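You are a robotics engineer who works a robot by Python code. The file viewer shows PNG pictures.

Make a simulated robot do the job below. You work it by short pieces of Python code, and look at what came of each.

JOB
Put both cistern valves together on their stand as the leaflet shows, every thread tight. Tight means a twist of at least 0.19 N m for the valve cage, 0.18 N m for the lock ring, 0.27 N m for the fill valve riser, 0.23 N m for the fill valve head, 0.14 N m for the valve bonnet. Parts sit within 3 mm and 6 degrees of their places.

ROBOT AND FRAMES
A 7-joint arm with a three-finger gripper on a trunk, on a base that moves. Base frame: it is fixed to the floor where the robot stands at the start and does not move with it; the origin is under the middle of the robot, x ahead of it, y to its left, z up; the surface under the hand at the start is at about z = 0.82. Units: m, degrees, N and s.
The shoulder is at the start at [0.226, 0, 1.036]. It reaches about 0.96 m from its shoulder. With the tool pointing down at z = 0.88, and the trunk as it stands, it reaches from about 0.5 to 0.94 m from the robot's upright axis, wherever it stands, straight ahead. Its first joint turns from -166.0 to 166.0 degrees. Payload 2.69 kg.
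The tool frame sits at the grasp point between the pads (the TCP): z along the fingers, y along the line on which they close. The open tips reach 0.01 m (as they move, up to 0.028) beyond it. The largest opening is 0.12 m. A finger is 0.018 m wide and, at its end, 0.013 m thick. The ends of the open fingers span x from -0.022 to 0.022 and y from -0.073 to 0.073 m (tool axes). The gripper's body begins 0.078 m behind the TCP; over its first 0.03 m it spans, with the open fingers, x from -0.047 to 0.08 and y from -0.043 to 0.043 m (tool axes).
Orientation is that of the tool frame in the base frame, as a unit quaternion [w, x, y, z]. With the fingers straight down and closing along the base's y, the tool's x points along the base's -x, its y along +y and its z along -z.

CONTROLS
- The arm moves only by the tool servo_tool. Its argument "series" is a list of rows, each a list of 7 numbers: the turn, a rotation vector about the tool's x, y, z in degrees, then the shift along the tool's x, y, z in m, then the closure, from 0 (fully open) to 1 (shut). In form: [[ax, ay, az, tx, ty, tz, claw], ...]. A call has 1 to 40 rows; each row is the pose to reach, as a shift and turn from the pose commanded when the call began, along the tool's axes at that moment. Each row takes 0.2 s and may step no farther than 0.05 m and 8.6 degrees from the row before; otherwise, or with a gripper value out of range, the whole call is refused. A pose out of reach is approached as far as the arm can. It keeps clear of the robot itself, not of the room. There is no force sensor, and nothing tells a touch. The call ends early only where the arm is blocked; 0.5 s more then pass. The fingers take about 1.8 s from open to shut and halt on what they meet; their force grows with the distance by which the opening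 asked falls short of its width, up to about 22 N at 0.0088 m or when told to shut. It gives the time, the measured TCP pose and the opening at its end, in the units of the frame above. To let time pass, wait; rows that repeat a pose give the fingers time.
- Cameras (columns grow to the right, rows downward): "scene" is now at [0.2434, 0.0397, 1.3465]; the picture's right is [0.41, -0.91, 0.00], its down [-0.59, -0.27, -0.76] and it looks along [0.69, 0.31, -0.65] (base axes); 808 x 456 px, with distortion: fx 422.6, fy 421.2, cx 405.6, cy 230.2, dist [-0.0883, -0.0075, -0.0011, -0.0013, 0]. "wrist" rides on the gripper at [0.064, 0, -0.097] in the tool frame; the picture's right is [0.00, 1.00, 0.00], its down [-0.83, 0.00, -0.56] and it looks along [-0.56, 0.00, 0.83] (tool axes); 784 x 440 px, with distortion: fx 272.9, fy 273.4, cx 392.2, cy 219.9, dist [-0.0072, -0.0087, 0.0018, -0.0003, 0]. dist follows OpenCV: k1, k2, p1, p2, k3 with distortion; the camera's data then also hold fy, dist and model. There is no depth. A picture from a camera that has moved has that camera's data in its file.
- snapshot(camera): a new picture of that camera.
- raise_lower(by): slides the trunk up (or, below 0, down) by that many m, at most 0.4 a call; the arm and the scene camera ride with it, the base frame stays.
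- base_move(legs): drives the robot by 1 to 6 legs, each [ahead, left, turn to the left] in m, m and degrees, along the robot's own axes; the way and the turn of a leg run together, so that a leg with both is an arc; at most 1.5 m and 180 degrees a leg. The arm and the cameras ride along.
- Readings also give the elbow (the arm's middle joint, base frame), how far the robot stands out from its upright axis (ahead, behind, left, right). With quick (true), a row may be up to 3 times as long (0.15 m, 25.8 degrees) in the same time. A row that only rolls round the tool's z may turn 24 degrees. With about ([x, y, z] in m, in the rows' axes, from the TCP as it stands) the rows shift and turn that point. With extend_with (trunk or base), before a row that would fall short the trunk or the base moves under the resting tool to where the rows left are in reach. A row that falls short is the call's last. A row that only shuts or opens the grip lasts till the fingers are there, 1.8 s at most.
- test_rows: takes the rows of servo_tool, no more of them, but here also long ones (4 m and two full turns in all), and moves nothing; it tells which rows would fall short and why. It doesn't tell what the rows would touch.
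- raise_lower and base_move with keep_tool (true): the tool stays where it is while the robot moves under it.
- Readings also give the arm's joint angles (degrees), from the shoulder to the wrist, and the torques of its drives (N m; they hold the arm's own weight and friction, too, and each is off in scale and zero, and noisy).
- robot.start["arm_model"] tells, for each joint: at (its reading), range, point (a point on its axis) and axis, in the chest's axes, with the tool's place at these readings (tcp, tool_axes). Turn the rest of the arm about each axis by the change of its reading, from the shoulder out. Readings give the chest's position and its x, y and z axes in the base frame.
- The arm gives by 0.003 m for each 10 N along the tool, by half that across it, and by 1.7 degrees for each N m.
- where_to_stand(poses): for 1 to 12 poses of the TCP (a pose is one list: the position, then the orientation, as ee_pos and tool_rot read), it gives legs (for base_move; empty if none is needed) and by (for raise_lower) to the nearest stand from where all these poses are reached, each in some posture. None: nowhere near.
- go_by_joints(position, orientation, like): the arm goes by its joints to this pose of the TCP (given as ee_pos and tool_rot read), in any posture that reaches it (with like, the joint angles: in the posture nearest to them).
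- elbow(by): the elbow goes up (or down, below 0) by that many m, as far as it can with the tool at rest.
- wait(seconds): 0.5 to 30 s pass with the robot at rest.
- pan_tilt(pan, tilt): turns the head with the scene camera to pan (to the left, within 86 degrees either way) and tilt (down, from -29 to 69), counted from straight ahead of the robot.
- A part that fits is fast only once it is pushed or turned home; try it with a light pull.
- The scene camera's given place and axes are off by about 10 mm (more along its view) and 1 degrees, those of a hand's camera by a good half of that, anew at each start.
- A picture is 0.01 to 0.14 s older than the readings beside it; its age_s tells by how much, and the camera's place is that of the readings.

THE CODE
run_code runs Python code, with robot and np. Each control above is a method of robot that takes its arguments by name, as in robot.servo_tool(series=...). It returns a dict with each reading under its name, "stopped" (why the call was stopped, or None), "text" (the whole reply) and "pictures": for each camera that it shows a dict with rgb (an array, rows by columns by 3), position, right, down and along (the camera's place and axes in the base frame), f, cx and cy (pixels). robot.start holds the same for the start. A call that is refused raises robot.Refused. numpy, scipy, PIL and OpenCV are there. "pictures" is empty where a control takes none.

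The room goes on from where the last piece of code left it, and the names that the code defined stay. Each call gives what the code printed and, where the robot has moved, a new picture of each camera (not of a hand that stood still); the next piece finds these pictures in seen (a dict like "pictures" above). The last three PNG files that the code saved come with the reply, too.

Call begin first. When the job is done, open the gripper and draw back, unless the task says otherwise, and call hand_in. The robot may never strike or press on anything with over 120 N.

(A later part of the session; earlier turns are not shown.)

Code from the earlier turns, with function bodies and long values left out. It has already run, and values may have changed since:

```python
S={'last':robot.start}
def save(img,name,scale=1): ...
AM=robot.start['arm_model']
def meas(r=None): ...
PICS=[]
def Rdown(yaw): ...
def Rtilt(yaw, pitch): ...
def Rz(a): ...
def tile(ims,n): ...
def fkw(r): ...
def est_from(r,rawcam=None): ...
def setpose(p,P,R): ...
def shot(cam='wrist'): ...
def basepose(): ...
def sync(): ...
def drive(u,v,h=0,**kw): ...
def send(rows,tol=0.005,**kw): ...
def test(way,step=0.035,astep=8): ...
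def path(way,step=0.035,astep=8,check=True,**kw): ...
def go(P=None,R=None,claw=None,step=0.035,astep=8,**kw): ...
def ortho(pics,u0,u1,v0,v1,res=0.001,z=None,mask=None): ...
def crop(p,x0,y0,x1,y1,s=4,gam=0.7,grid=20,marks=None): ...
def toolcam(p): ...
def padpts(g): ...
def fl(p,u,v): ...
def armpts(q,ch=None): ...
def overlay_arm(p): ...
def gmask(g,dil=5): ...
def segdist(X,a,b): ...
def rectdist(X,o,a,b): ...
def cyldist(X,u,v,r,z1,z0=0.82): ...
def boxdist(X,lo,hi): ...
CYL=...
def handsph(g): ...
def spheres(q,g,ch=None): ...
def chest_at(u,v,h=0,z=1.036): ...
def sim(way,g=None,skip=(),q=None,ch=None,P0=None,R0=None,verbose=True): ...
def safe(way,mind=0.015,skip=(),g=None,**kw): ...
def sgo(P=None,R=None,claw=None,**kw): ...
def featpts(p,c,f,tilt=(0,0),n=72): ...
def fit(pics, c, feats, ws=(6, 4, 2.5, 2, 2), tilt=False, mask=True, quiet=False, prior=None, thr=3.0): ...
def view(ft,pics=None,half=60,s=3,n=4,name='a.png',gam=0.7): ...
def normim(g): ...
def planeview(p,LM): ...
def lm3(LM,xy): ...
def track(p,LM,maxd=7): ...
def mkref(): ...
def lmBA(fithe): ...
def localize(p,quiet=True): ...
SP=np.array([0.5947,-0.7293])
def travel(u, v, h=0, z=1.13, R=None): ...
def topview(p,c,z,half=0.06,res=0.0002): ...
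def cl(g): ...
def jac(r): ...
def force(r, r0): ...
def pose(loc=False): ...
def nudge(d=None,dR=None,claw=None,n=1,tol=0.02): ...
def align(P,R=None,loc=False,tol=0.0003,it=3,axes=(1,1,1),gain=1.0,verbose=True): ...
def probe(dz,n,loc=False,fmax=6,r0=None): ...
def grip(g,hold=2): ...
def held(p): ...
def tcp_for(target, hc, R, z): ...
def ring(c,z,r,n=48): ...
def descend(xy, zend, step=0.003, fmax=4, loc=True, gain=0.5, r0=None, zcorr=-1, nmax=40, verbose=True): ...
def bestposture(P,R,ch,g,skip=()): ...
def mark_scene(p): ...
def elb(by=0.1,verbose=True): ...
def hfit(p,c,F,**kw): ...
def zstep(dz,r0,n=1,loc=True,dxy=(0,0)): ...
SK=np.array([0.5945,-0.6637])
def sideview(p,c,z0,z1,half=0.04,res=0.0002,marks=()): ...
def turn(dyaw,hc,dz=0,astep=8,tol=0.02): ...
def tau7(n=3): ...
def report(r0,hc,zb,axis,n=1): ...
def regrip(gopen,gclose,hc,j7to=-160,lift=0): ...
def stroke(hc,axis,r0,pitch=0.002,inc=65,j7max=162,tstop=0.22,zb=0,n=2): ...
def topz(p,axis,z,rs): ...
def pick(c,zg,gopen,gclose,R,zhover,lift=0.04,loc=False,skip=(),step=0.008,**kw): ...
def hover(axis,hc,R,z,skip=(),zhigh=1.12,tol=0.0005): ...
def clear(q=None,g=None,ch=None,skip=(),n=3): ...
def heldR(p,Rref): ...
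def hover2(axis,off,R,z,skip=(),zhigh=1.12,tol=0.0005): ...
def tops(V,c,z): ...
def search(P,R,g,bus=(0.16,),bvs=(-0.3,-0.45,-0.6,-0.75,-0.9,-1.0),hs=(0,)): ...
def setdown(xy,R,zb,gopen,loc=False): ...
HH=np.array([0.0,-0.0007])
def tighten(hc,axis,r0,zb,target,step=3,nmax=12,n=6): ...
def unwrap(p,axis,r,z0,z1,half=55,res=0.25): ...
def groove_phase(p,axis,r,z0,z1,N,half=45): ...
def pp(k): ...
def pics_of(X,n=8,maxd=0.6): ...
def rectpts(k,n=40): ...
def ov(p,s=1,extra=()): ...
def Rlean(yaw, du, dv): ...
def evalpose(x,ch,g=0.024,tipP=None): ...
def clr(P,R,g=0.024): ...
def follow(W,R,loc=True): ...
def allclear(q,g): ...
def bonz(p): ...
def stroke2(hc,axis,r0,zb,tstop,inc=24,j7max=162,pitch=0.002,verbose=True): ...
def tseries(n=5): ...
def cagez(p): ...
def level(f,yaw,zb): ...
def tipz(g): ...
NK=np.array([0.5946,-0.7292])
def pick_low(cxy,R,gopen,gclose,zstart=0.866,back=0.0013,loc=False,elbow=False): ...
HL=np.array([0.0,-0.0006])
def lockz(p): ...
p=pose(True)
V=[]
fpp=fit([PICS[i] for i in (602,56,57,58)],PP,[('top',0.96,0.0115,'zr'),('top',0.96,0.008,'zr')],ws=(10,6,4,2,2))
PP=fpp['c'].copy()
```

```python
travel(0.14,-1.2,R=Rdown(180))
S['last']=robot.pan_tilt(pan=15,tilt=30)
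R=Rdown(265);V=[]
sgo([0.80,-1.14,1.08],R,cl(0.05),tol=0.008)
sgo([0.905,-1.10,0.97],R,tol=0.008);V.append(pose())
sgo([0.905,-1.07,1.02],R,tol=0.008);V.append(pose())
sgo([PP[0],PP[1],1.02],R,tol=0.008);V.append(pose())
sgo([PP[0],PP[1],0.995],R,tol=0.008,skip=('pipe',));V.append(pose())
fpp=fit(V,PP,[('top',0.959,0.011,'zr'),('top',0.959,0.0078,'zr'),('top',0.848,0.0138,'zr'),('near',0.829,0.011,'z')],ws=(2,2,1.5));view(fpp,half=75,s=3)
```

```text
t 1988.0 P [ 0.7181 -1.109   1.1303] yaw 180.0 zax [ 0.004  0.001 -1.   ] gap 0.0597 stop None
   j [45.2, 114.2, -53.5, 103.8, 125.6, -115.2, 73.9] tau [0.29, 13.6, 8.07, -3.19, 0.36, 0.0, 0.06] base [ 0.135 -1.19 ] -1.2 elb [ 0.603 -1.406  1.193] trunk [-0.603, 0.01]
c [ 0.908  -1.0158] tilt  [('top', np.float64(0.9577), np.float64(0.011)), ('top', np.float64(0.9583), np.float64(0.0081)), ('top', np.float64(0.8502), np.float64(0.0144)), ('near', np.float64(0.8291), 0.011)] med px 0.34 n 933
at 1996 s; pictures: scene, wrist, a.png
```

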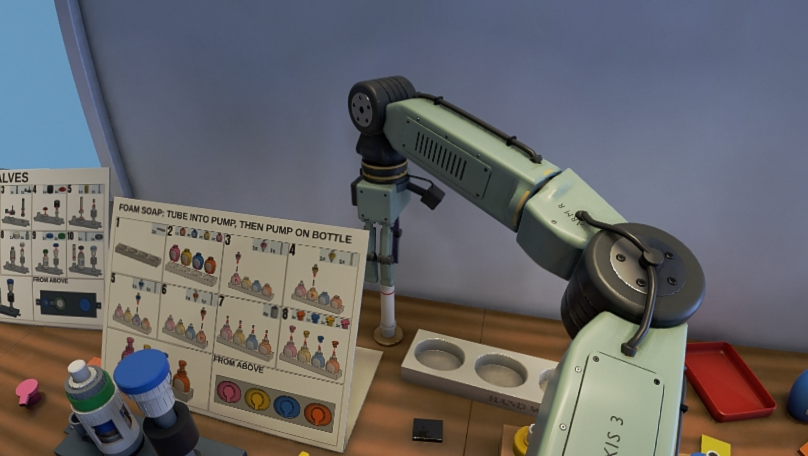

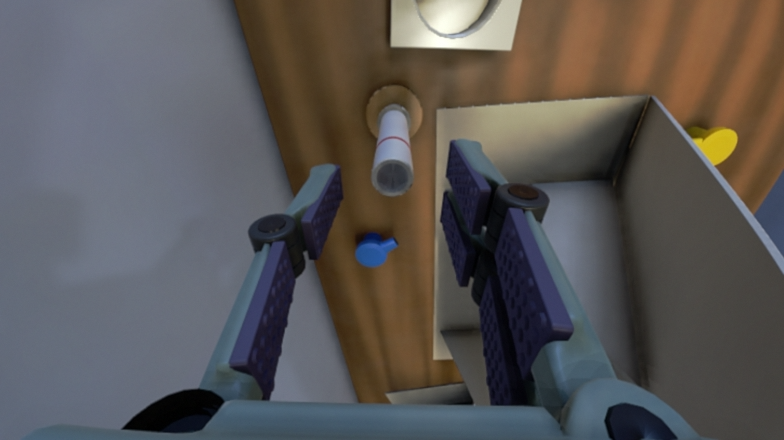

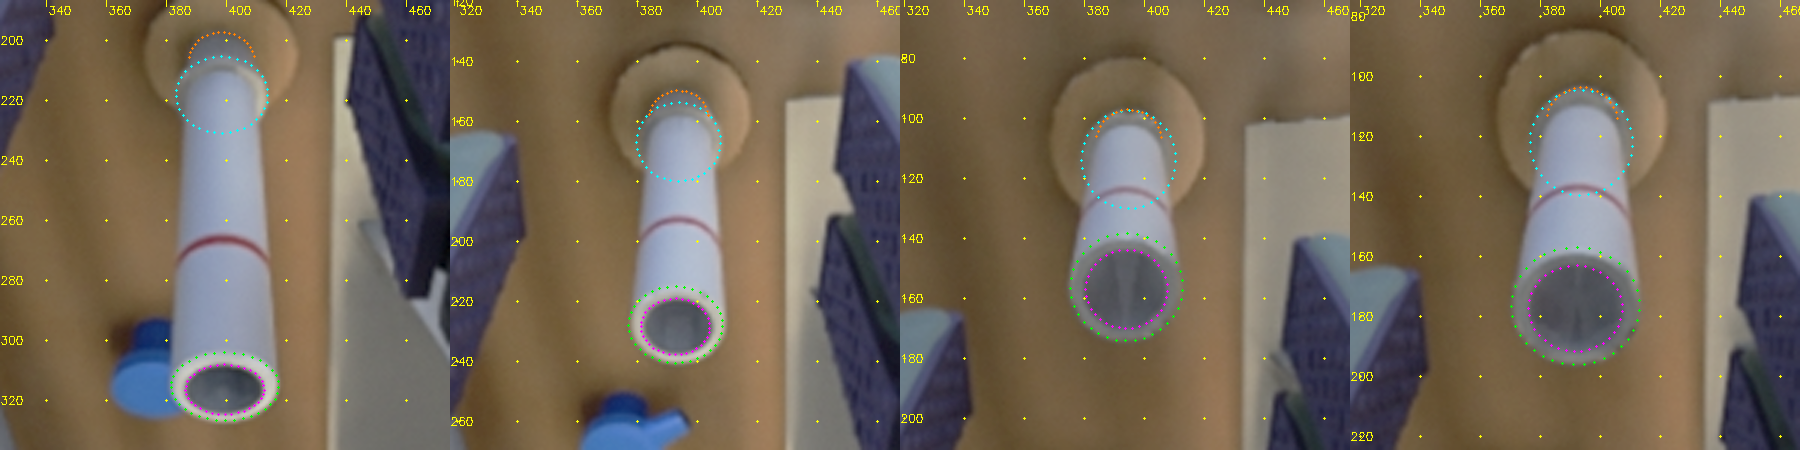

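```python
c=tcp_for(fpp['c'],HH,R,0)[:2]
p=align(np.r_[c,0.99],R,it=2,tol=0.0006,gain=0.7)
r0=S['last'];p=descend(c,0.943,0.012,fmax=6,loc=False,r0=r0,gain=0.7)
p=align(np.r_[c,0.942],R,it=2,tol=0.0005,gain=0.6);print(clear(skip=('pipe',)))
r0=S['last'];grip(0.012);p0=pose();print(p0['eP'],force(S['last'],r0).round(1))
ims=[p0]
for i in range(4):
    nudge([0,0,0.006],n=1);p=pose();print(p['eP'].round(4),force(S['last'],r0).round(1));ims.append(p)
save(tile([crop(a,332,60,452,260,3,0.6) for a in ims],5),'a.png')
ps=shot('scene');save(crop(ps,340,240,440,360,7,0.6),'b.png')
```

```text
align err [ 0.97  0.7  -1.34] 0.24 nloc None
  align err [ 0.38 -1.02 -2.39] 0.29 nloc None
  align err [-0.21  0.4  -0.44] 0.64 nloc None
z 0.9778 xy err [0.5 1. ] lag [ 0.2  1.  -2.6] F [-0.  -0.2 -0.4] n None
z 0.9642 xy err [-0.8  0.9] lag [-0.7  1.6 -4.2] F [ 0.  -0.1 -0.5] n None
z 0.9536 xy err [-0.2  0.3] lag [-0.7  1.6 -2.8] F [-0.1 -0.2  0.2] n None
z 0.9433 xy err [-0.4 -0.1] lag [-1.   1.5 -2.5] F [ 0.2  0.1 -0.9] n None
  align err [ 0.37  0.1  -1.31] 0.70 nloc None
  align err [ 0.24 -1.01 -0.54] 0.28 nloc None
  align err [ 0.06 -0.16 -0.1 ] 0.30 nloc None
[(0.036, 'soap', 'hand'), (0.064, 'wall', 'fing'), (0.07, 'rib1', 'fing')]
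gap 0.0212
[ 0.9093 -1.0167  0.9429] [ 0.5  0.1 -0.1]
[ 0.9086 -1.0175  0.9475] [0.1 0.2 0.3]
[ 0.9081 -1.0173  0.9546] [ 0.4  0.5 -0.4]
[ 0.9092 -1.0173  0.9608] [ 0.5  0.4 -0.2]
[ 0.9096 -1.0183  0.966 ] [ 0.5  1.  -0.1]
at 2006 s; pictures: scene, wrist, a.png, b.png
```

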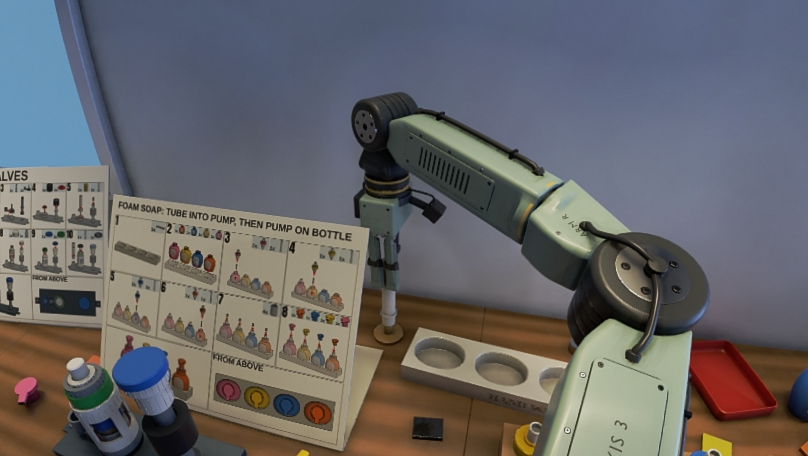

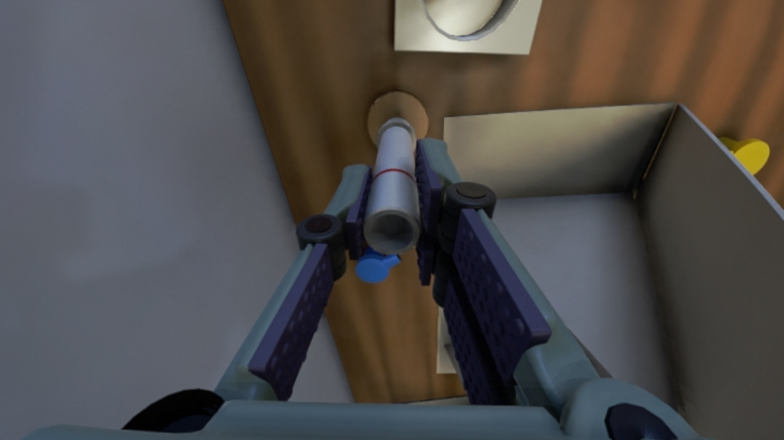

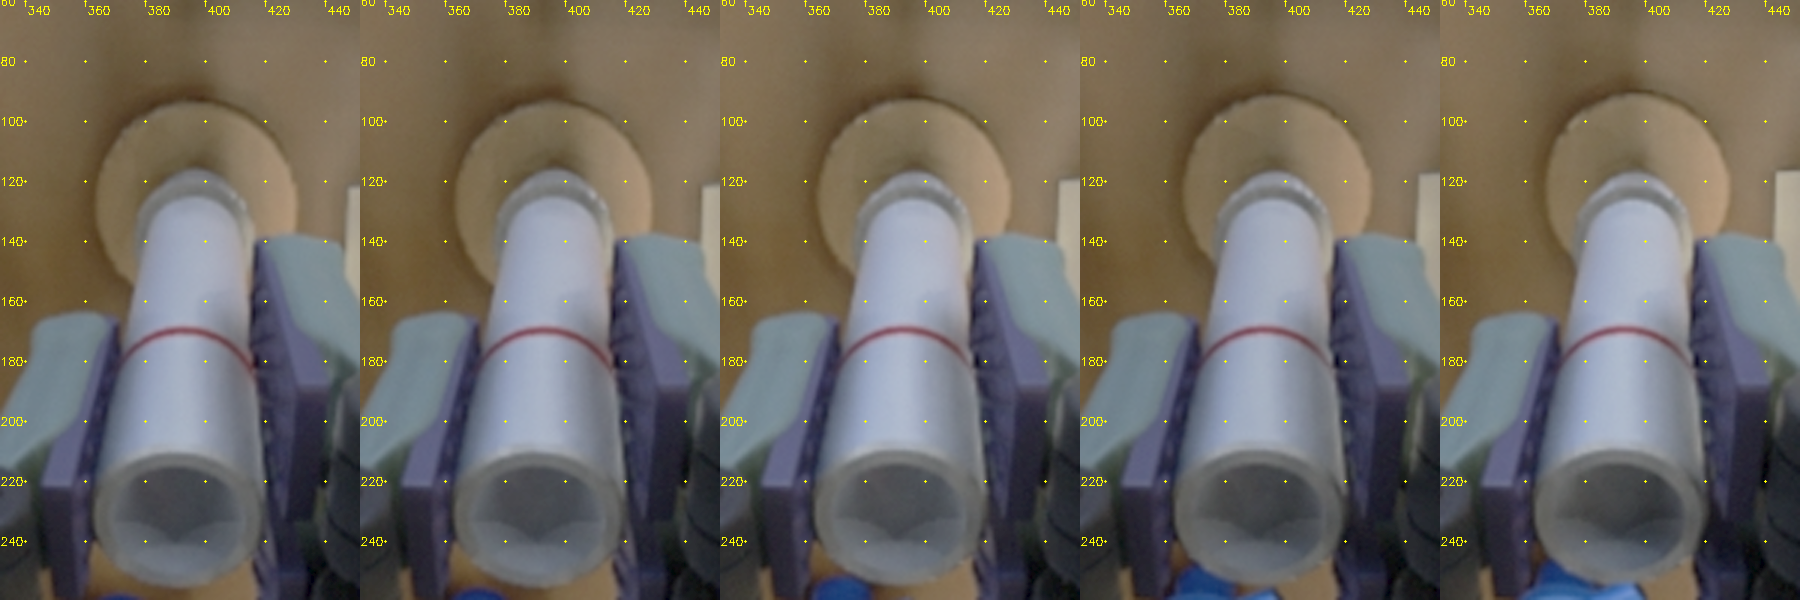

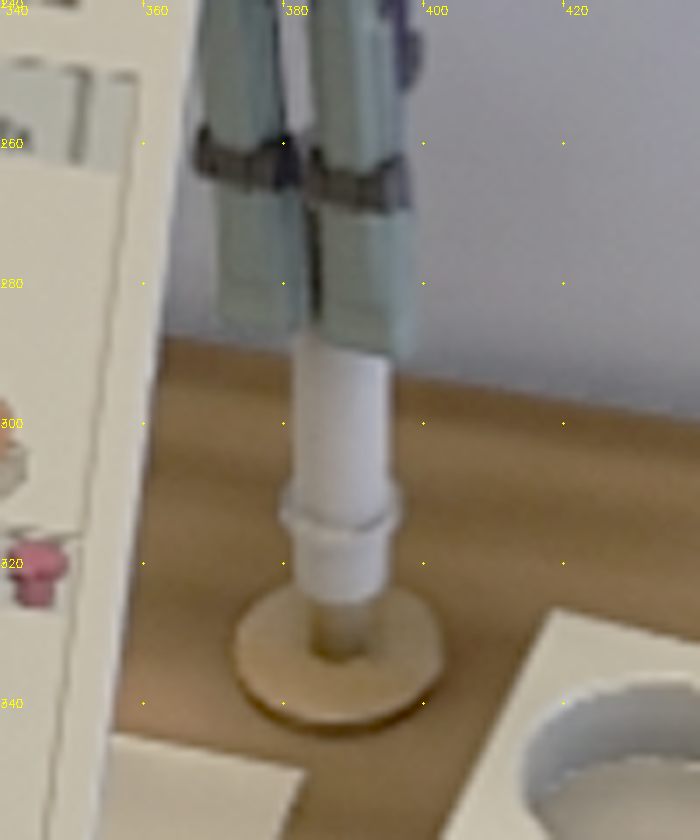

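```python
zbP=0.829-p0['eP'][2];xy0=p0['eP'][:2].copy();ims=[]
for i in range(8):
    e=np.clip((xy0-p['eP'][:2])*0.5,-0.0007,0.0007)
    nudge([e[0],e[1],0.012],n=2);p=pose();print(p['eP'].round(4),force(S['last'],r0).round(1))
    if i%2: ims.append(crop(shot('scene'),350,230,430,350,5,0.6))
save(tile(ims,4),'a.png')
```

```text
[ 0.9091 -1.0168  0.9788] [ 0.4  0.5 -0.8]
[ 0.9091 -1.016   0.9909] [0.3 0.6 0.4]
[ 0.9099 -1.0177  1.0036] [0.6 0.3 0.6]
[ 0.9091 -1.017   1.0147] [0.5 0.2 0.9]
[ 0.909  -1.0141  1.027 ] [-0.1  0.6  2. ]
[ 0.9104 -1.017   1.0392] [0.1 0.8 0.4]
[ 0.9098 -1.0169  1.0502] [0.2 0.5 1.1]
[ 0.9098 -1.016   1.063 ] [0.2 0.6 1.1]
at 2012 s; pictures: scene, wrist, a.png
```

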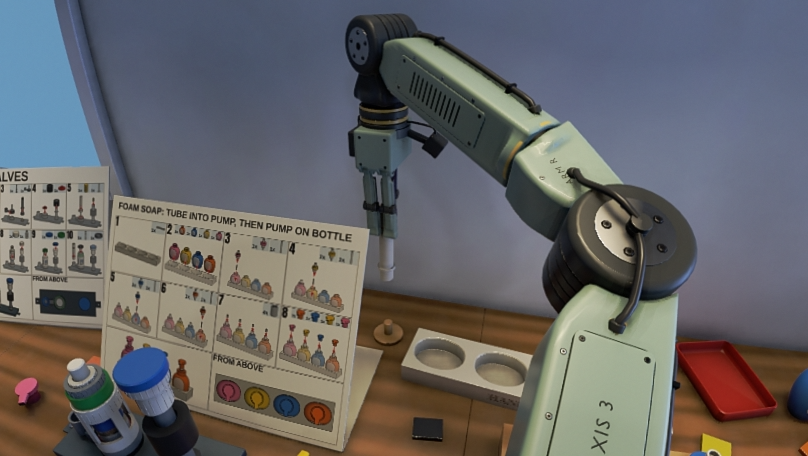

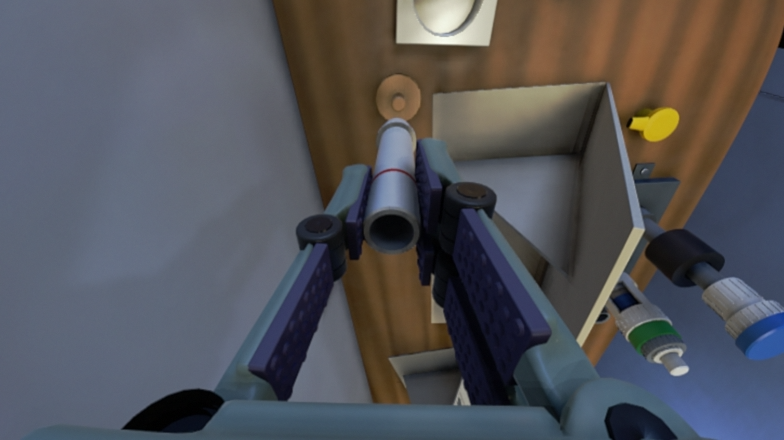

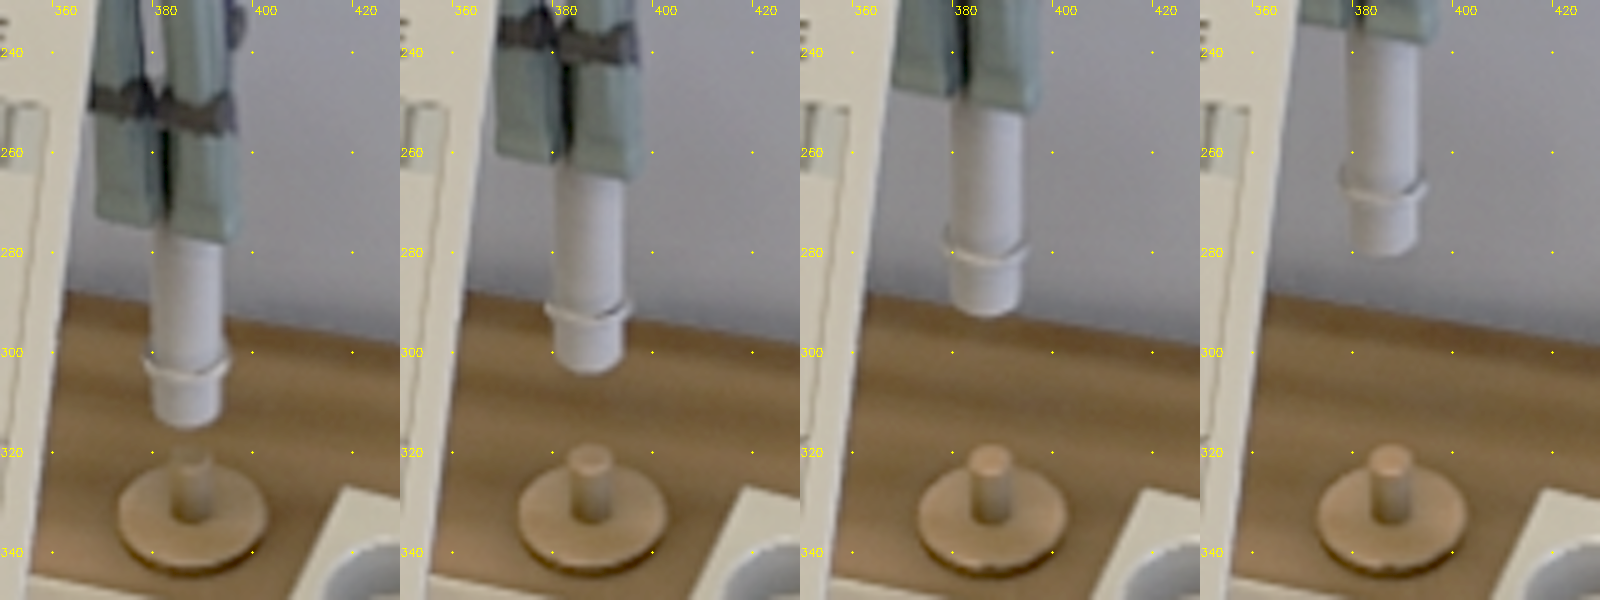

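```python
del CYL['pipe']
sgo([0.905,-1.12,1.10],R,tol=0.008);sgo([0.775,-1.13,1.12],Rdown(180),tol=0.008)
drive(0.04,-1.19)
print(S['P']);sgo([0.68,S['P'][1],1.125],Rdown(180),tol=0.008)
drive(0.04,-0.76)
S['last']=robot.pan_tilt(pan=12,tilt=36)
p=pose(True);S['ztilt']=zbP
FP=[('top',zbP+0.129,0.011,'z'),('top',zbP+0.129,0.0081,'z'),('near',zbP,0.011,''),('sil',zbP+0.025,0.011,zbP+0.085,'')]
hp=hfit(p,HH,FP,ws=(5,3,2,1.5),tilt=True);view(hp,half=85,s=5)
```

```text
t 2017.4 P [ 0.6818 -1.1274  1.1187] yaw -179.9 zax [ 0.004 -0.001 -1.   ] gap 0.0212 stop None
   j [48.0, 119.5, -63.6, 96.6, 124.2, -109.2, 60.5] tau [0.98, 14.16, 9.16, -3.43, 0.25, 0.14, 0.06] base [ 0.042 -1.189] -1.0 elb [ 0.494 -1.401  1.219] trunk [-0.602, 0.011]
[ 0.6819 -1.1273  1.1183]
t 2021.9 P [ 0.6763 -0.699   1.1233] yaw -179.4 zax [ 0.002 -0.001 -1.   ] gap 0.0212 stop None
   j [47.9, 120.0, -63.1, 96.0, 124.7, -109.8, 60.5] tau [0.67, 13.5, 8.94, -3.45, 0.42, 0.05, 0.05] base [ 0.041 -0.764] -0.7 elb [ 0.489 -0.975  1.219] trunk [-0.602, 0.011]
c [-0.0012 -0.0016] tilt [0.5 0.5] [('top', np.float64(0.0141), 0.011), ('top', np.float64(0.0152), 0.0081), ('near', np.float64(-0.1139), 0.011), ('sil', np.float64(-0.0889), 0.011)] med px 0.16 n 209
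at 2023 s; pictures: scene, wrist, a.png
```

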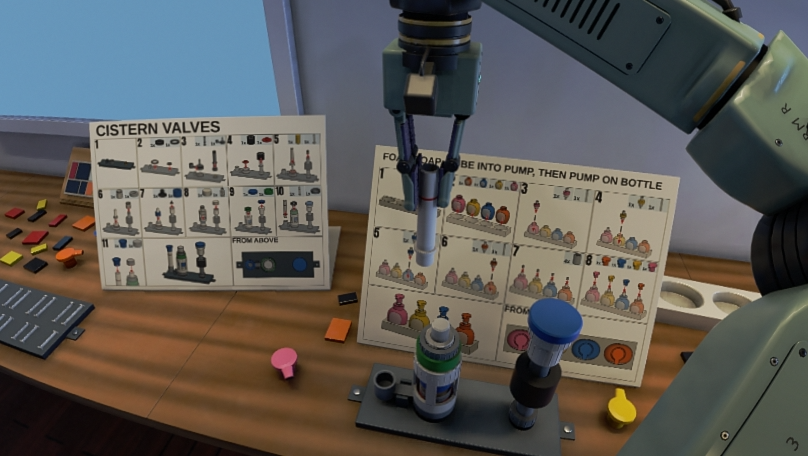

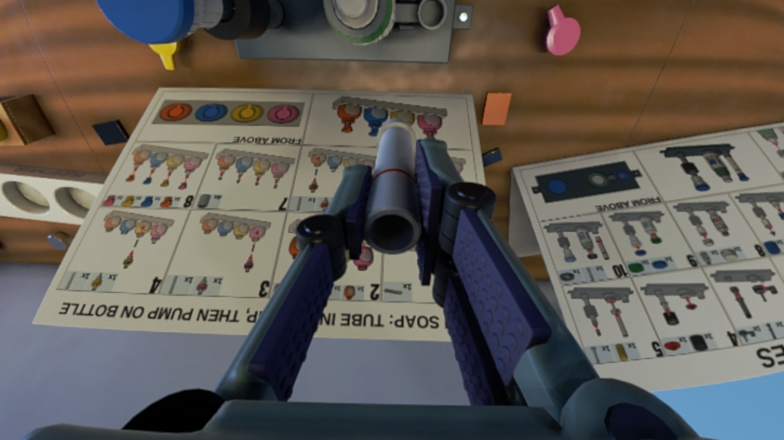

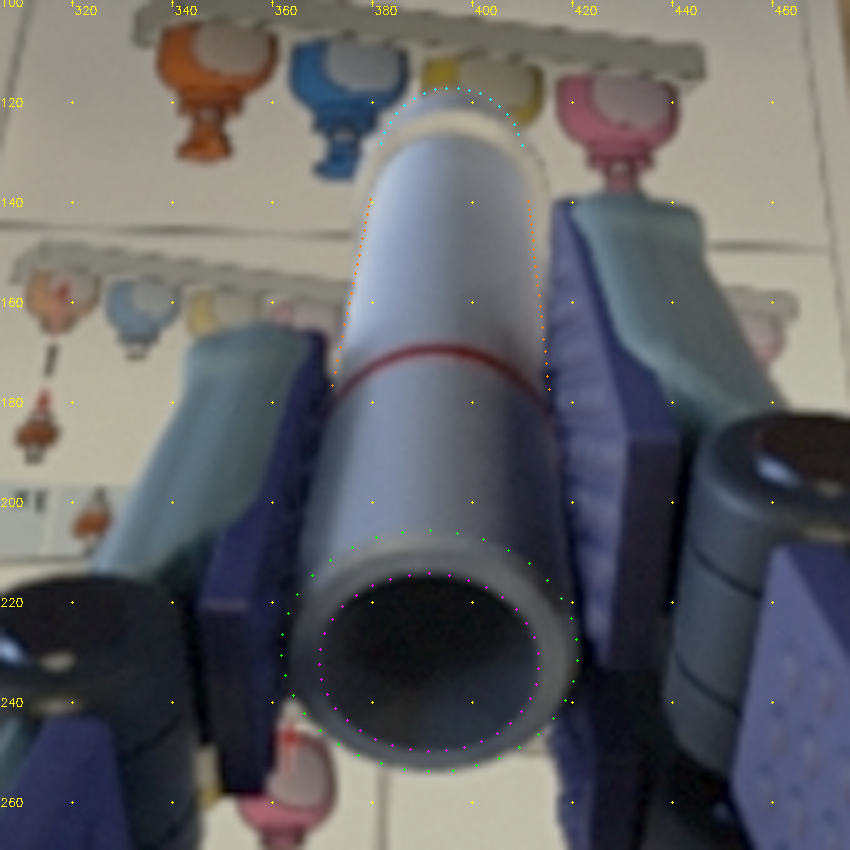

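```python
V=[]
for yaw,o in ((180,(0.035,0.004)),(140,(0.032,-0.005))):
    R=Rdown(yaw);P=np.r_[SK+o,1.012]
    safe([([P[0],P[1],1.12 if yaw==180 else 1.03],R,None),(P,None,None)],tol=0.008,mind=0.012);V.append(pose(True))
print([v['nloc'] for v in V])
fsk=fit(V,SK,[('top',0.8712,0.0113,'r'),('top',0.8712,0.015,'r')],ws=(2,2,1.5));view(fsk,half=40,s=7)
hp=hfit(V,HH,FP,ws=(3,2,1.5),tilt=True)
```

```text
[159, 39]
c [ 0.5944 -0.6633] tilt  [('top', 0.8712, np.float64(0.012)), ('top', 0.8712, np.float64(0.0145))] med px 0.23 n 288
c [-0.0016 -0.0019] tilt [0.6 0.7] [('top', np.float64(0.014), 0.011), ('top', np.float64(0.015), 0.0081), ('near', np.float64(-0.1139), 0.011), ('sil', np.float64(-0.0889), 0.011)] med px 0.14 n 408
at 2027 s; pictures: scene, wrist, a.png
```

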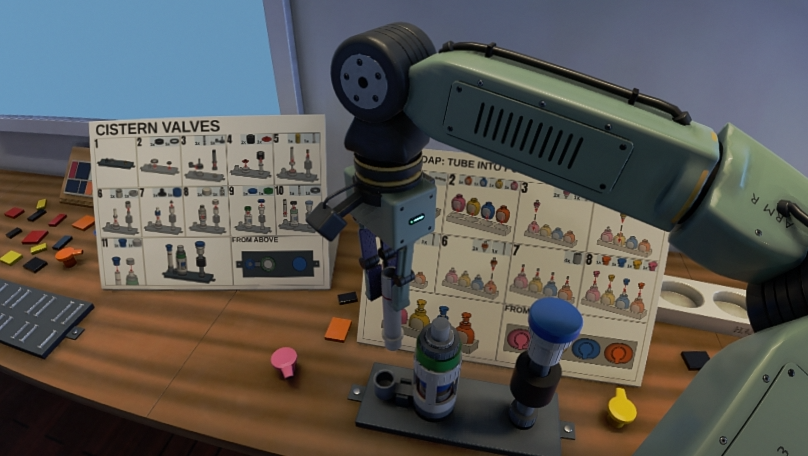

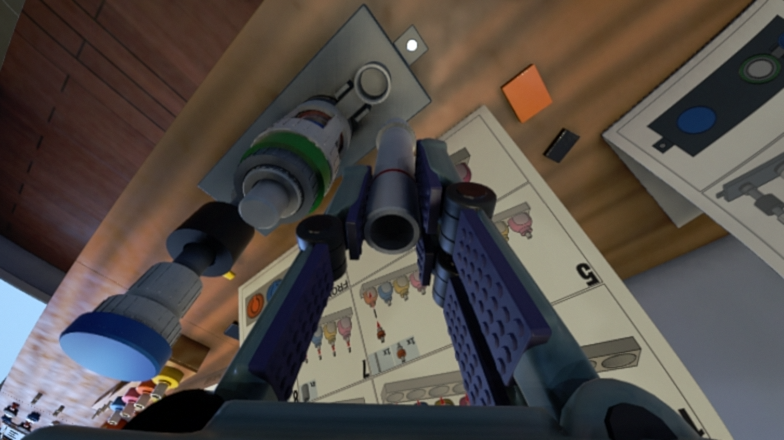

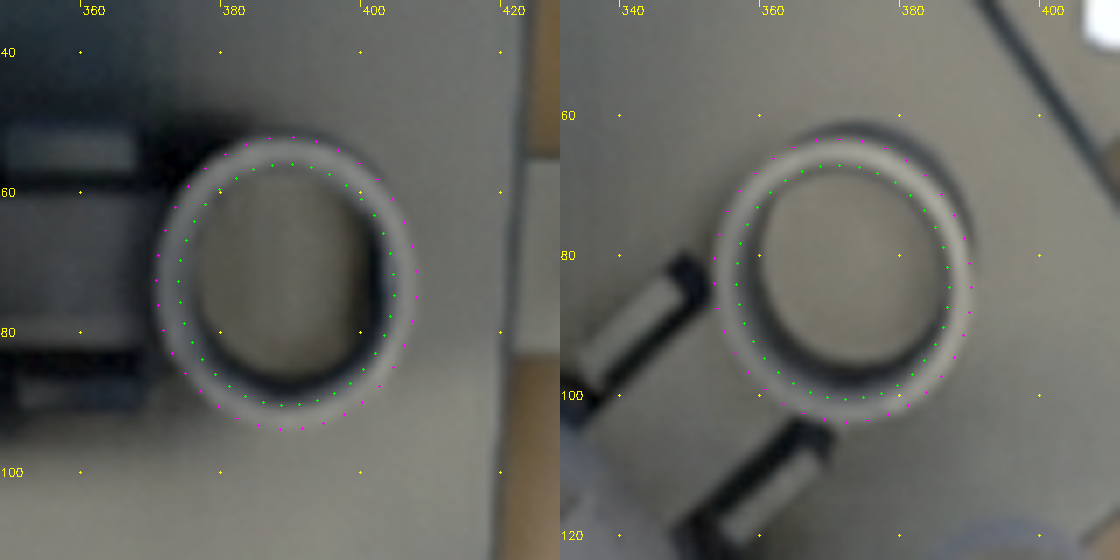

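```python
SK2=np.array([0.5944,-0.6635]);R,ob=level(hp,180,zbP);print(ob)
P=np.r_[SK2,0.8712+0.005]-ob
sim([(P+[0,0,0.02],R,None),(P-[0,0,0.025],R,None)],g=0.032)
safe([(P+[0,0,0.02],R,None),(P,None,None)],mind=0.008,step=0.012)
p=align(P,R,loc=True,gain=0.6,it=3,tol=0.0004);r0=S['last']
p=descend(P[:2],0.850-ob[2],0.0015,fmax=4,loc=True,gain=0.5,r0=r0,zcorr=0.868-ob[2])
print('bottom',p['eP'][2]+ob[2])
ps=shot('scene');save(crop(ps,340,290,460,420,7,0.6),'b.png')
```

```text
[ 0.0004  0.0006 -0.1139]
sim [(0.005, 'flushcage', 'fing'), (0.011, 'flushneck', 'fing'), (0.015, 'flush', 'fing')] q [  48.  102.  -66.  126.  115. -102.   83.] err 0.0
  align err [0.3  0.63 0.  ] 0.39 nloc 117
  align err [ 0.64 -0.52  0.24] 0.32 nloc 118
  align err [ 0.66 -0.43  0.15] 0.33 nloc 120
  align err [-0.78 -0.06  0.13] 0.39 nloc 119
z 0.9898 xy err [-0.4 -0.3] lag [-1.  -0.1  0.9] F [-0.3 -0.6 -0.4] n 117
z 0.9877 xy err [ 0.7 -0.1] lag [-0.1 -0.   0.3] F [-0.6 -0.5  0.4] n 115
z 0.9867 xy err [ 0.5 -0.1] lag [ 0.1 -0.1  0.8] F [-0.5 -0.4  0.5] n 116
z 0.9845 xy err [ 0.5 -0.1] lag [ 0.3 -0.1  0.2] F [-0.5 -0.5  0.2] n 116
z 0.9835 xy err [ 0.5 -0. ] lag [ 0.5 -0.1  0.6] F [-0.3  0.   2.1] n 115
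z 0.9824 xy err [0.5 0.2] lag [0.8 0.1 1. ] F [-0.2  0.3  1. ] n 117
z 0.9806 xy err [0.1 0.3] lag [0.7 0.3 0.7] F [0.1 0.6 0.5] n 112
z 0.9791 xy err [0.2 0.4] lag [0.8 0.4 0.7] F [-0.1 -0.3 -1.5] n 108
z 0.9783 xy err [0.1 0.3] lag [0.7 0.3 1.4] F [-0.2 -0.2  0.5] n 109
z 0.9773 xy err [-0.6  0.4] lag [-0.1  0.4  1.9] F [ 0.4  0.3 -0.3] n 104
z 0.9748 xy err [-0.4  0.4] lag [0.1 0.4 0.9] F [-0.   0.2  1.4] n 102
z 0.9736 xy err [-0.4  0.5] lag [0.2 0.5 1.3] F [ 0.1  0.2 -0.1] n 100
z 0.9716 xy err [-0.1 -0.1] lag [ 0.5 -0.1  0.7] F [0.2 1.5 0.9] n 100
z 0.9696 xy err [-0.   0.1] lag [0.5 0.1 0.2] F [0.1 1.1 0.9] n 98
z 0.9685 xy err [-0.8  0.2] lag [-0.2  0.1  0.6] F [0.6 1.3 0.7] n 94
z 0.9666 xy err [-0.5 -0.3] lag [ 0.  -0.3  0.2] F [0.2 2.4 1. ] n 90
z 0.9653 xy err [0.1 0. ] lag [0.7 0.  0.4] F [0.2 4.6 2.8] n 90
z 0.9653 xy err [ 0.1 -0. ] lag [ 0.7 -0.   1.8] F [1.9 4.6 2.5] n 90
z 0.9653 xy err [-0.1 -0.1] lag [ 0.5 -0.1  3.1] F [1.9 6.  9.8] n 90
contact
bottom 0.8513305276890313
at 2039 s; pictures: scene, wrist, b.png
```

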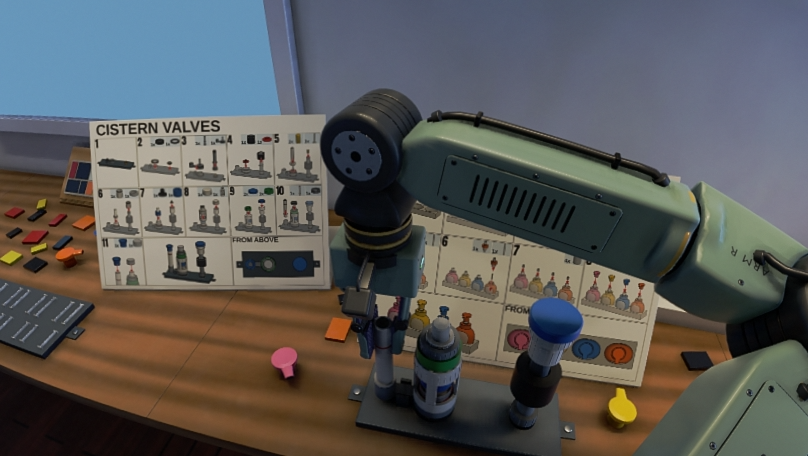

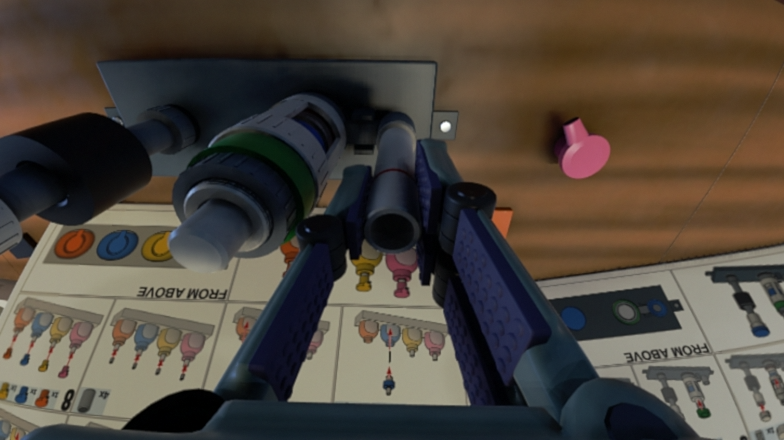

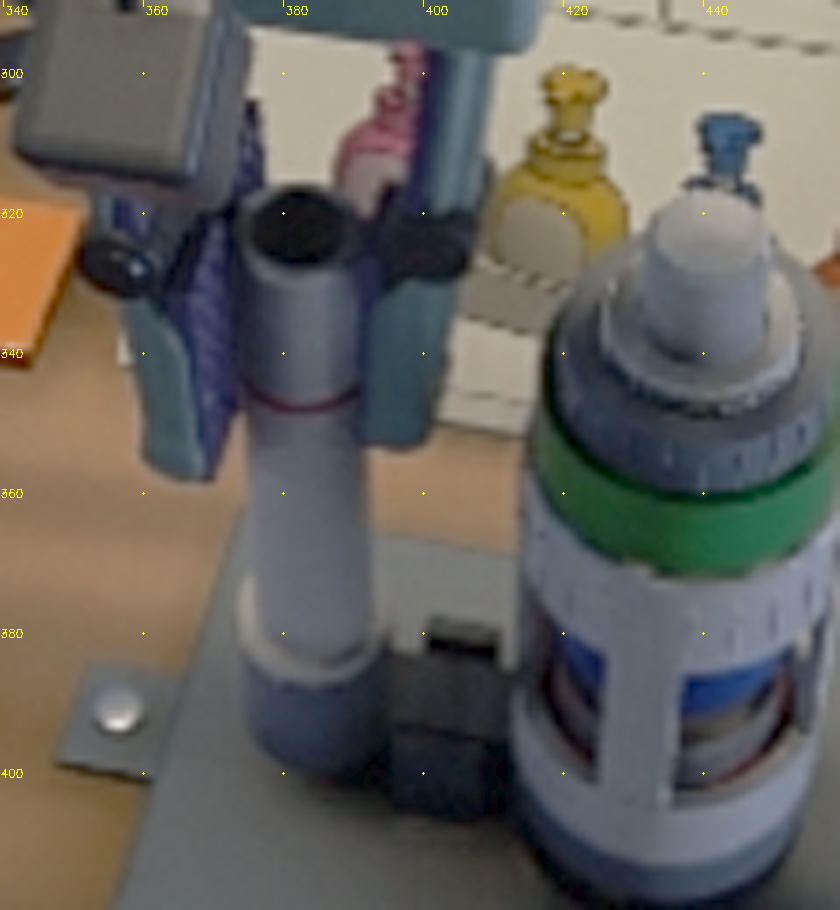

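```python
for i in range(5):
    p=zstep(-0.001,r0,1)
    if force(S['last'],r0)[2]>17: break
z0=p['eP'][2];lag=z0-S['P'][2]
nudge([0,0,lag-0.0005],n=3);p=pose(True);print(p['eP'],force(S['last'],r0).round(1))
for i in range(5):
    p=zstep(0.0008,r0,1)
    if force(S['last'],r0)[2]<-5.5 or p['eP'][2]-z0>0.0015: break
ps=shot('scene');save(crop(ps,340,290,460,420,7,0.6),'b.png')
```

```text
cmd 0.9611 est [ 0.5939 -0.6641  0.9652] lag [ 0.4 -0.   4.1] F [2.3 5.  8.5] gap 0.0212 n 90
cmd 0.9601 est [ 0.5939 -0.6639  0.9652] lag [0.4 0.1 5.1] F [ 2.4  3.5 15.5] gap 0.0212 n 89
cmd 0.9591 est [ 0.5938 -0.6639  0.9646] lag [0.3 0.1 5.5] F [ 2.2  3.6 14.7] gap 0.0212 n 89
cmd 0.9581 est [ 0.5937 -0.6638  0.9638] lag [0.2 0.3 5.7] F [ 2.6  1.6 15.6] gap 0.0212 n 89
cmd 0.9571 est [ 0.5936 -0.6639  0.9632] lag [0.1 0.2 6. ] F [ 2.5  2.7 15.3] gap 0.0212 n 88
[ 0.5937 -0.664   0.9633] [ 2.9  4.8 -0.8]
cmd 0.9635 est [ 0.5936 -0.6639  0.9632] lag [ 0.2  0.1 -0.3] F [ 3.3  2.7 -4.4] gap 0.0212 n 88
cmd 0.9643 est [ 0.5942 -0.664   0.9633] lag [ 0.7  0.1 -1. ] F [ 1.6  3.7 -6.5] gap 0.0212 n 89
at 2043 s; pictures: scene, wrist, b.png
```

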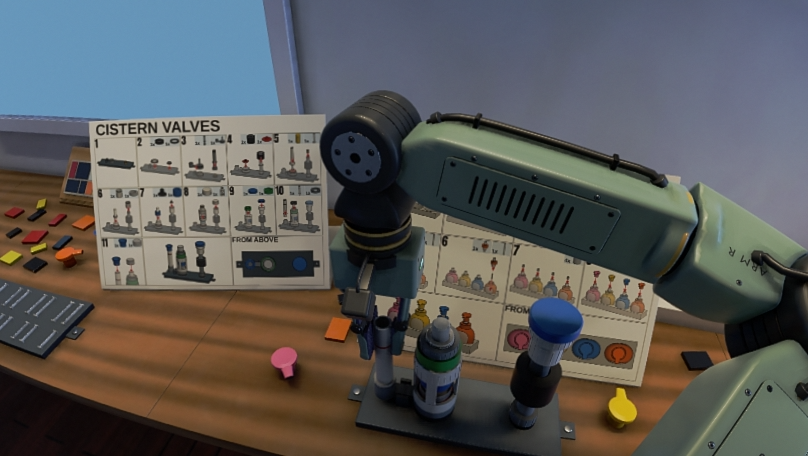

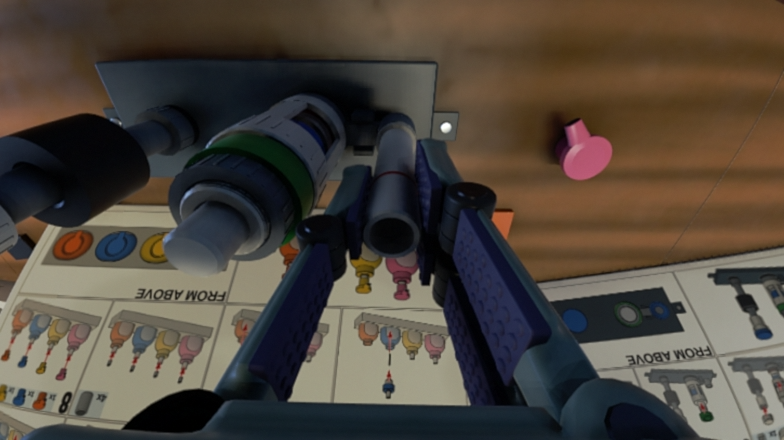

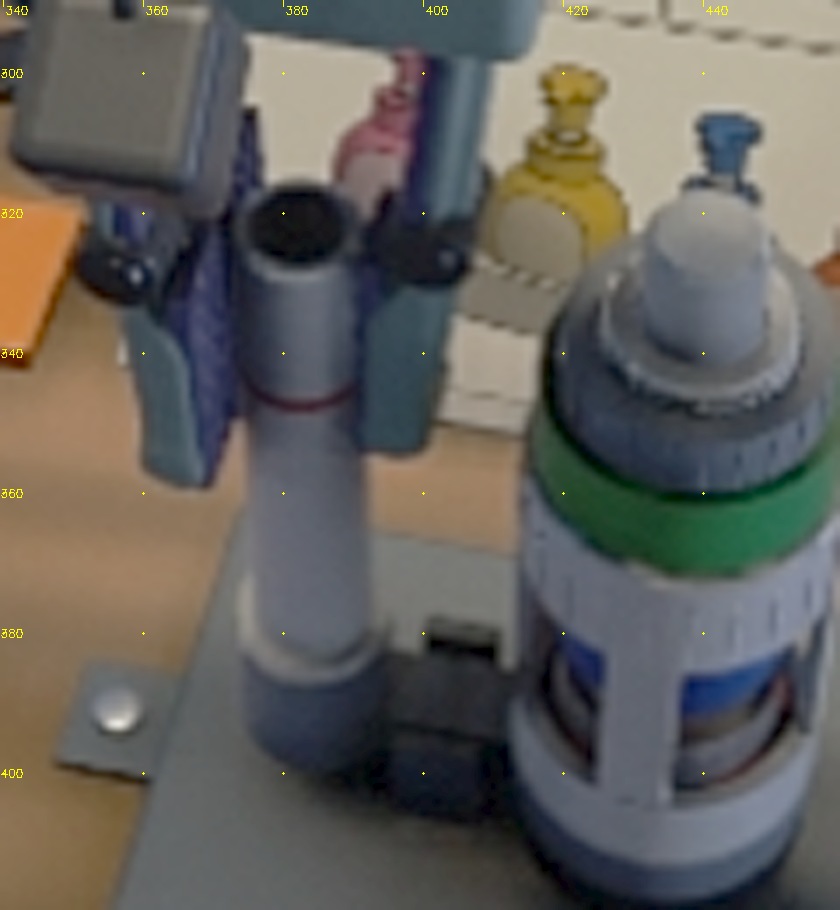

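```python
nudge([0,0,-0.001]);grip(0.031);go([S['P'][0],S['P'][1],1.02],step=0.015)
R=Rdown(180);sgo(np.r_[SK2,1.025],R,mind=0.008);pa=pose(True)
FT=[('top',0.980,0.0105,'z'),('top',0.980,0.0081,'z')]
f0=fit([pa],SK2,FT,ws=(3,2,1.5))
grip(0.008);r0=S['last']
p=descend(SK2,1.0,0.002,fmax=3,loc=True,gain=0.4,r0=r0,verbose=False);print(p['eP'])
for i in range(6):
    p=zstep(-0.002,r0,1)
    if force(S['last'],r0)[2]>27: break
nudge([0,0,0.028],n=4);grip(0.031);sgo(np.r_[SK2,1.025],R,mind=0.008);pb=pose(True)
f1=fit([pb],SK2,FT,ws=(3,2,1.5))
save(tile([view(f,half=50,s=5,name=None) for f in (f0,f1)],2),'a.png')
```

```text
gap 0.031
c [ 0.5956 -0.6631] tilt  [('top', np.float64(0.9793), 0.0105), ('top', np.float64(0.9782), 0.0081)] med px 0.09 n 142
gap 0.0088
contact
[ 0.594  -0.6635  1.0067]
cmd 1.0030 est [ 0.5941 -0.6634  1.0067] lag [-0.5 -0.6  3.7] F [ 0.4 -0.9 12.6] gap 0.0085 n 132
cmd 1.0010 est [ 0.5944 -0.6633  1.0066] lag [-0.2 -0.5  5.6] F [-1.2 -1.4 17. ] gap 0.0085 n 135
cmd 0.9990 est [ 0.5941 -0.6633  1.0066] lag [-0.6 -0.5  7.6] F [ 0.1 -1.6 21.8] gap 0.0085 n 133
cmd 0.9970 est [ 0.594  -0.6633  1.0064] lag [-0.6 -0.5  9.4] F [ 0.7 -1.8 27.4] gap 0.0085 n 134
gap 0.0302
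c [ 0.5953 -0.6631] tilt  [('top', np.float64(0.9789), 0.0105), ('top', np.float64(0.9788), 0.0081)] med px 0.19 n 146
at 2058 s; pictures: scene, wrist, a.png
```

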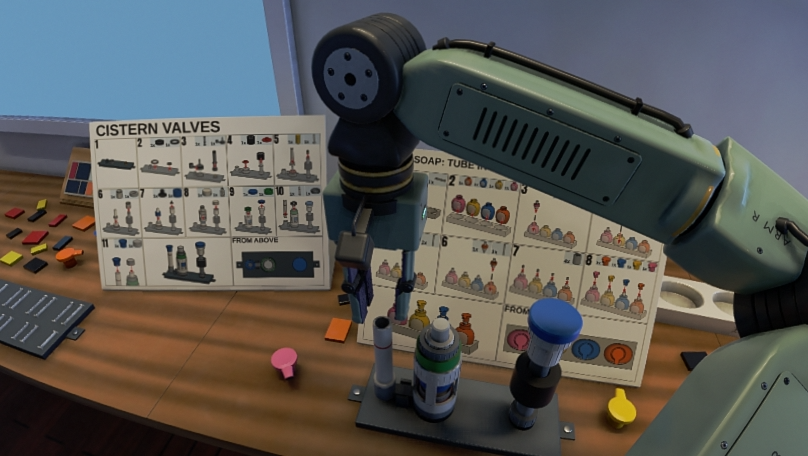

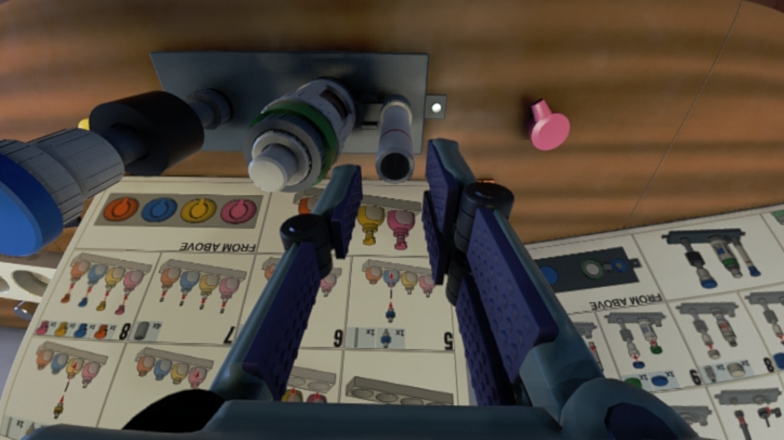

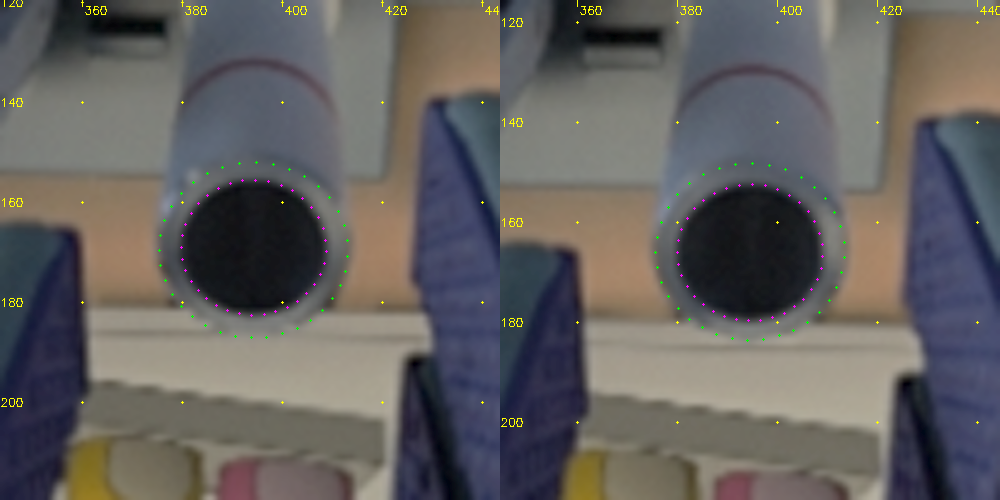

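```python
PT=np.array([0.5946,-0.6632])
P=tcp_for(PT,HH,R,0.992);go([P[0],P[1],1.015]);go(P,step=0.012);p=align(P,R,loc=True,gain=0.6,it=2,tol=0.0004)
r0=S['last'];grip(0.012);p=pose(True);z0=p['eP'][2];print(p['eP'],force(S['last'],r0).round(1))
for i in range(5):
    p=zstep(0.0008,r0,1)
    if force(S['last'],r0)[2]<-6 or p['eP'][2]-z0>0.0015: break
nudge([0,0,z0-S['P'][2]-0.002],n=2);print(force(S['last'],r0).round(1))
grip(0.031);go([S['P'][0],S['P'][1],1.04],step=0.015)
CYL['ovp']=(SK2[0],SK2[1],0.012,0.981)
R_=Rtilt(150,35);P_=np.r_[SK2+Rdown(150)[:2,0]*0.075,0.93]
safe([([P_[0],P_[1],1.04],R_,cl(0.07)),(P_,None,None)],tol=0.008,mind=0.01);pv_=pose(True)
d_=(pv_['position'][:2]-SK2);d_/=np.linalg.norm(d_)
save(sideview(pv_,SK2+d_*0.0145,0.835,0.90,0.03,0.0001),'a.png')
```

```text
Traceback (most recent call last):
  File "code20", line 12, in send
    Pe,Re=est_from(r);err=np.linalg.norm(Pe-S['P']);ae=np.degrees(Rot.from_matrix(Re@S['R'].T).magnitude())
          ~~~~~~~~^^^
  File "code16", line 3, in est_from
    P1,R1=meas(r);P2,R2=fkw(r);Ps=[P1,P2];Rs=[R1,R2]
                        ~~~^^^
  File "code15", line 20, in fkw
    cp,cR=chest(r);f,fR=fk(r['joint angles']);return cp+cR@f,cR@fR
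                        ~~^^^^^^^^^^^^^^^^^^^
  File "code5", line 10, in fk
    pts.append(R@PT[i]+t);axs.append(R@AX[i])
               ~^~~~~~
ValueError: matmul: Input operand 1 does not have enough dimensions (has 0, gufunc core with signature (n?,k),(k,m?)->(n?,m?) requires 1)
at 2058 s; pictures: scene, wrist
```

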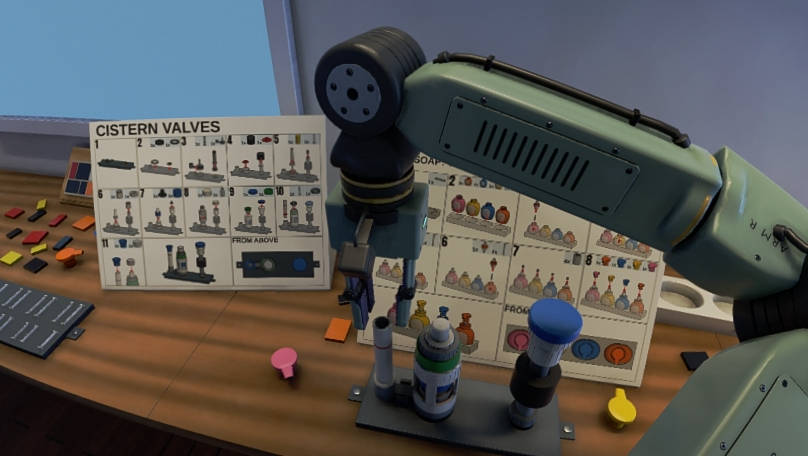

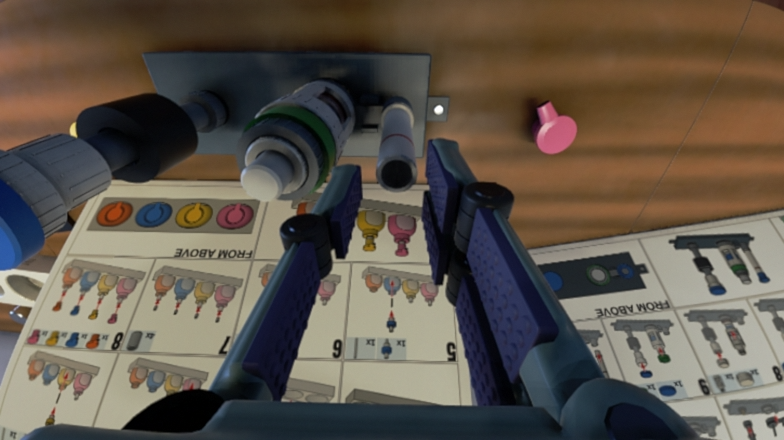

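```python
PT=np.array(AM['point'])
print(fkw(S['last'])[0]-meas(S['last'])[0], fkw(pb['r'])[0]-meas(pb['r'])[0], est_from(pb['r'],pb['raw'])[0]-pb['eP0'])
PIPE=np.array([0.5946,-0.6632])
P=tcp_for(PIPE,HH,R,0.992);go(P,step=0.012);p=align(P,R,loc=True,gain=0.6,it=2,tol=0.0004)
r0=S['last'];grip(0.012);p=pose(True);z0=p['eP'][2];print(p['eP'],force(S['last'],r0).round(1))
for i in range(5):
    p=zstep(0.0008,r0,1)
    if force(S['last'],r0)[2]<-6 or p['eP'][2]-z0>0.0015: break
nudge([0,0,z0-S['P'][2]-0.002],n=2);print(force(S['last'],r0).round(1))
grip(0.031);go([S['P'][0],S['P'][1],1.04],step=0.015)
CYL['ovp']=(SK2[0],SK2[1],0.012,0.981)
R_=Rtilt(150,35);P_=np.r_[SK2+Rdown(150)[:2,0]*0.075,0.93]
safe([([P_[0],P_[1],1.04],R_,cl(0.07)),(P_,None,None)],tol=0.008,mind=0.01);pv_=pose(True)
d_=(pv_['position'][:2]-SK2);d_/=np.linalg.norm(d_)
save(sideview(pv_,SK2+d_*0.0145,0.835,0.90,0.03,0.0001),'a.png')
```

```text
[0.0003 0.0006 0.0008] [-0.0003  0.0008  0.0009] [0. 0. 0.]
  align err [-0.73  1.93 -1.02] 0.23 nloc 141
  align err [-0.4   0.11  0.23] 0.22 nloc 137
gap 0.0211
[ 0.595  -0.6641  0.9917] [ 0.4  0.1 -0.4]
cmd 0.9922 est [ 0.595  -0.6641  0.9917] lag [ 0.8 -1.4 -0.4] F [ 0.2  0.2 -0.5] gap 0.0211 n 128
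cmd 0.9930 est [ 0.595  -0.6639  0.9917] lag [ 0.8 -1.1 -1.3] F [ 0.9 -2.  -3.3] gap 0.0211 n 129
cmd 0.9938 est [ 0.595  -0.6638  0.9917] lag [ 0.9 -1.1 -2. ] F [ 1.3 -2.7 -8.3] gap 0.0211 n 129
[ 0.9 -2.8  5.3]
gap 0.0312
at 2068 s; pictures: scene, wrist, a.png
```

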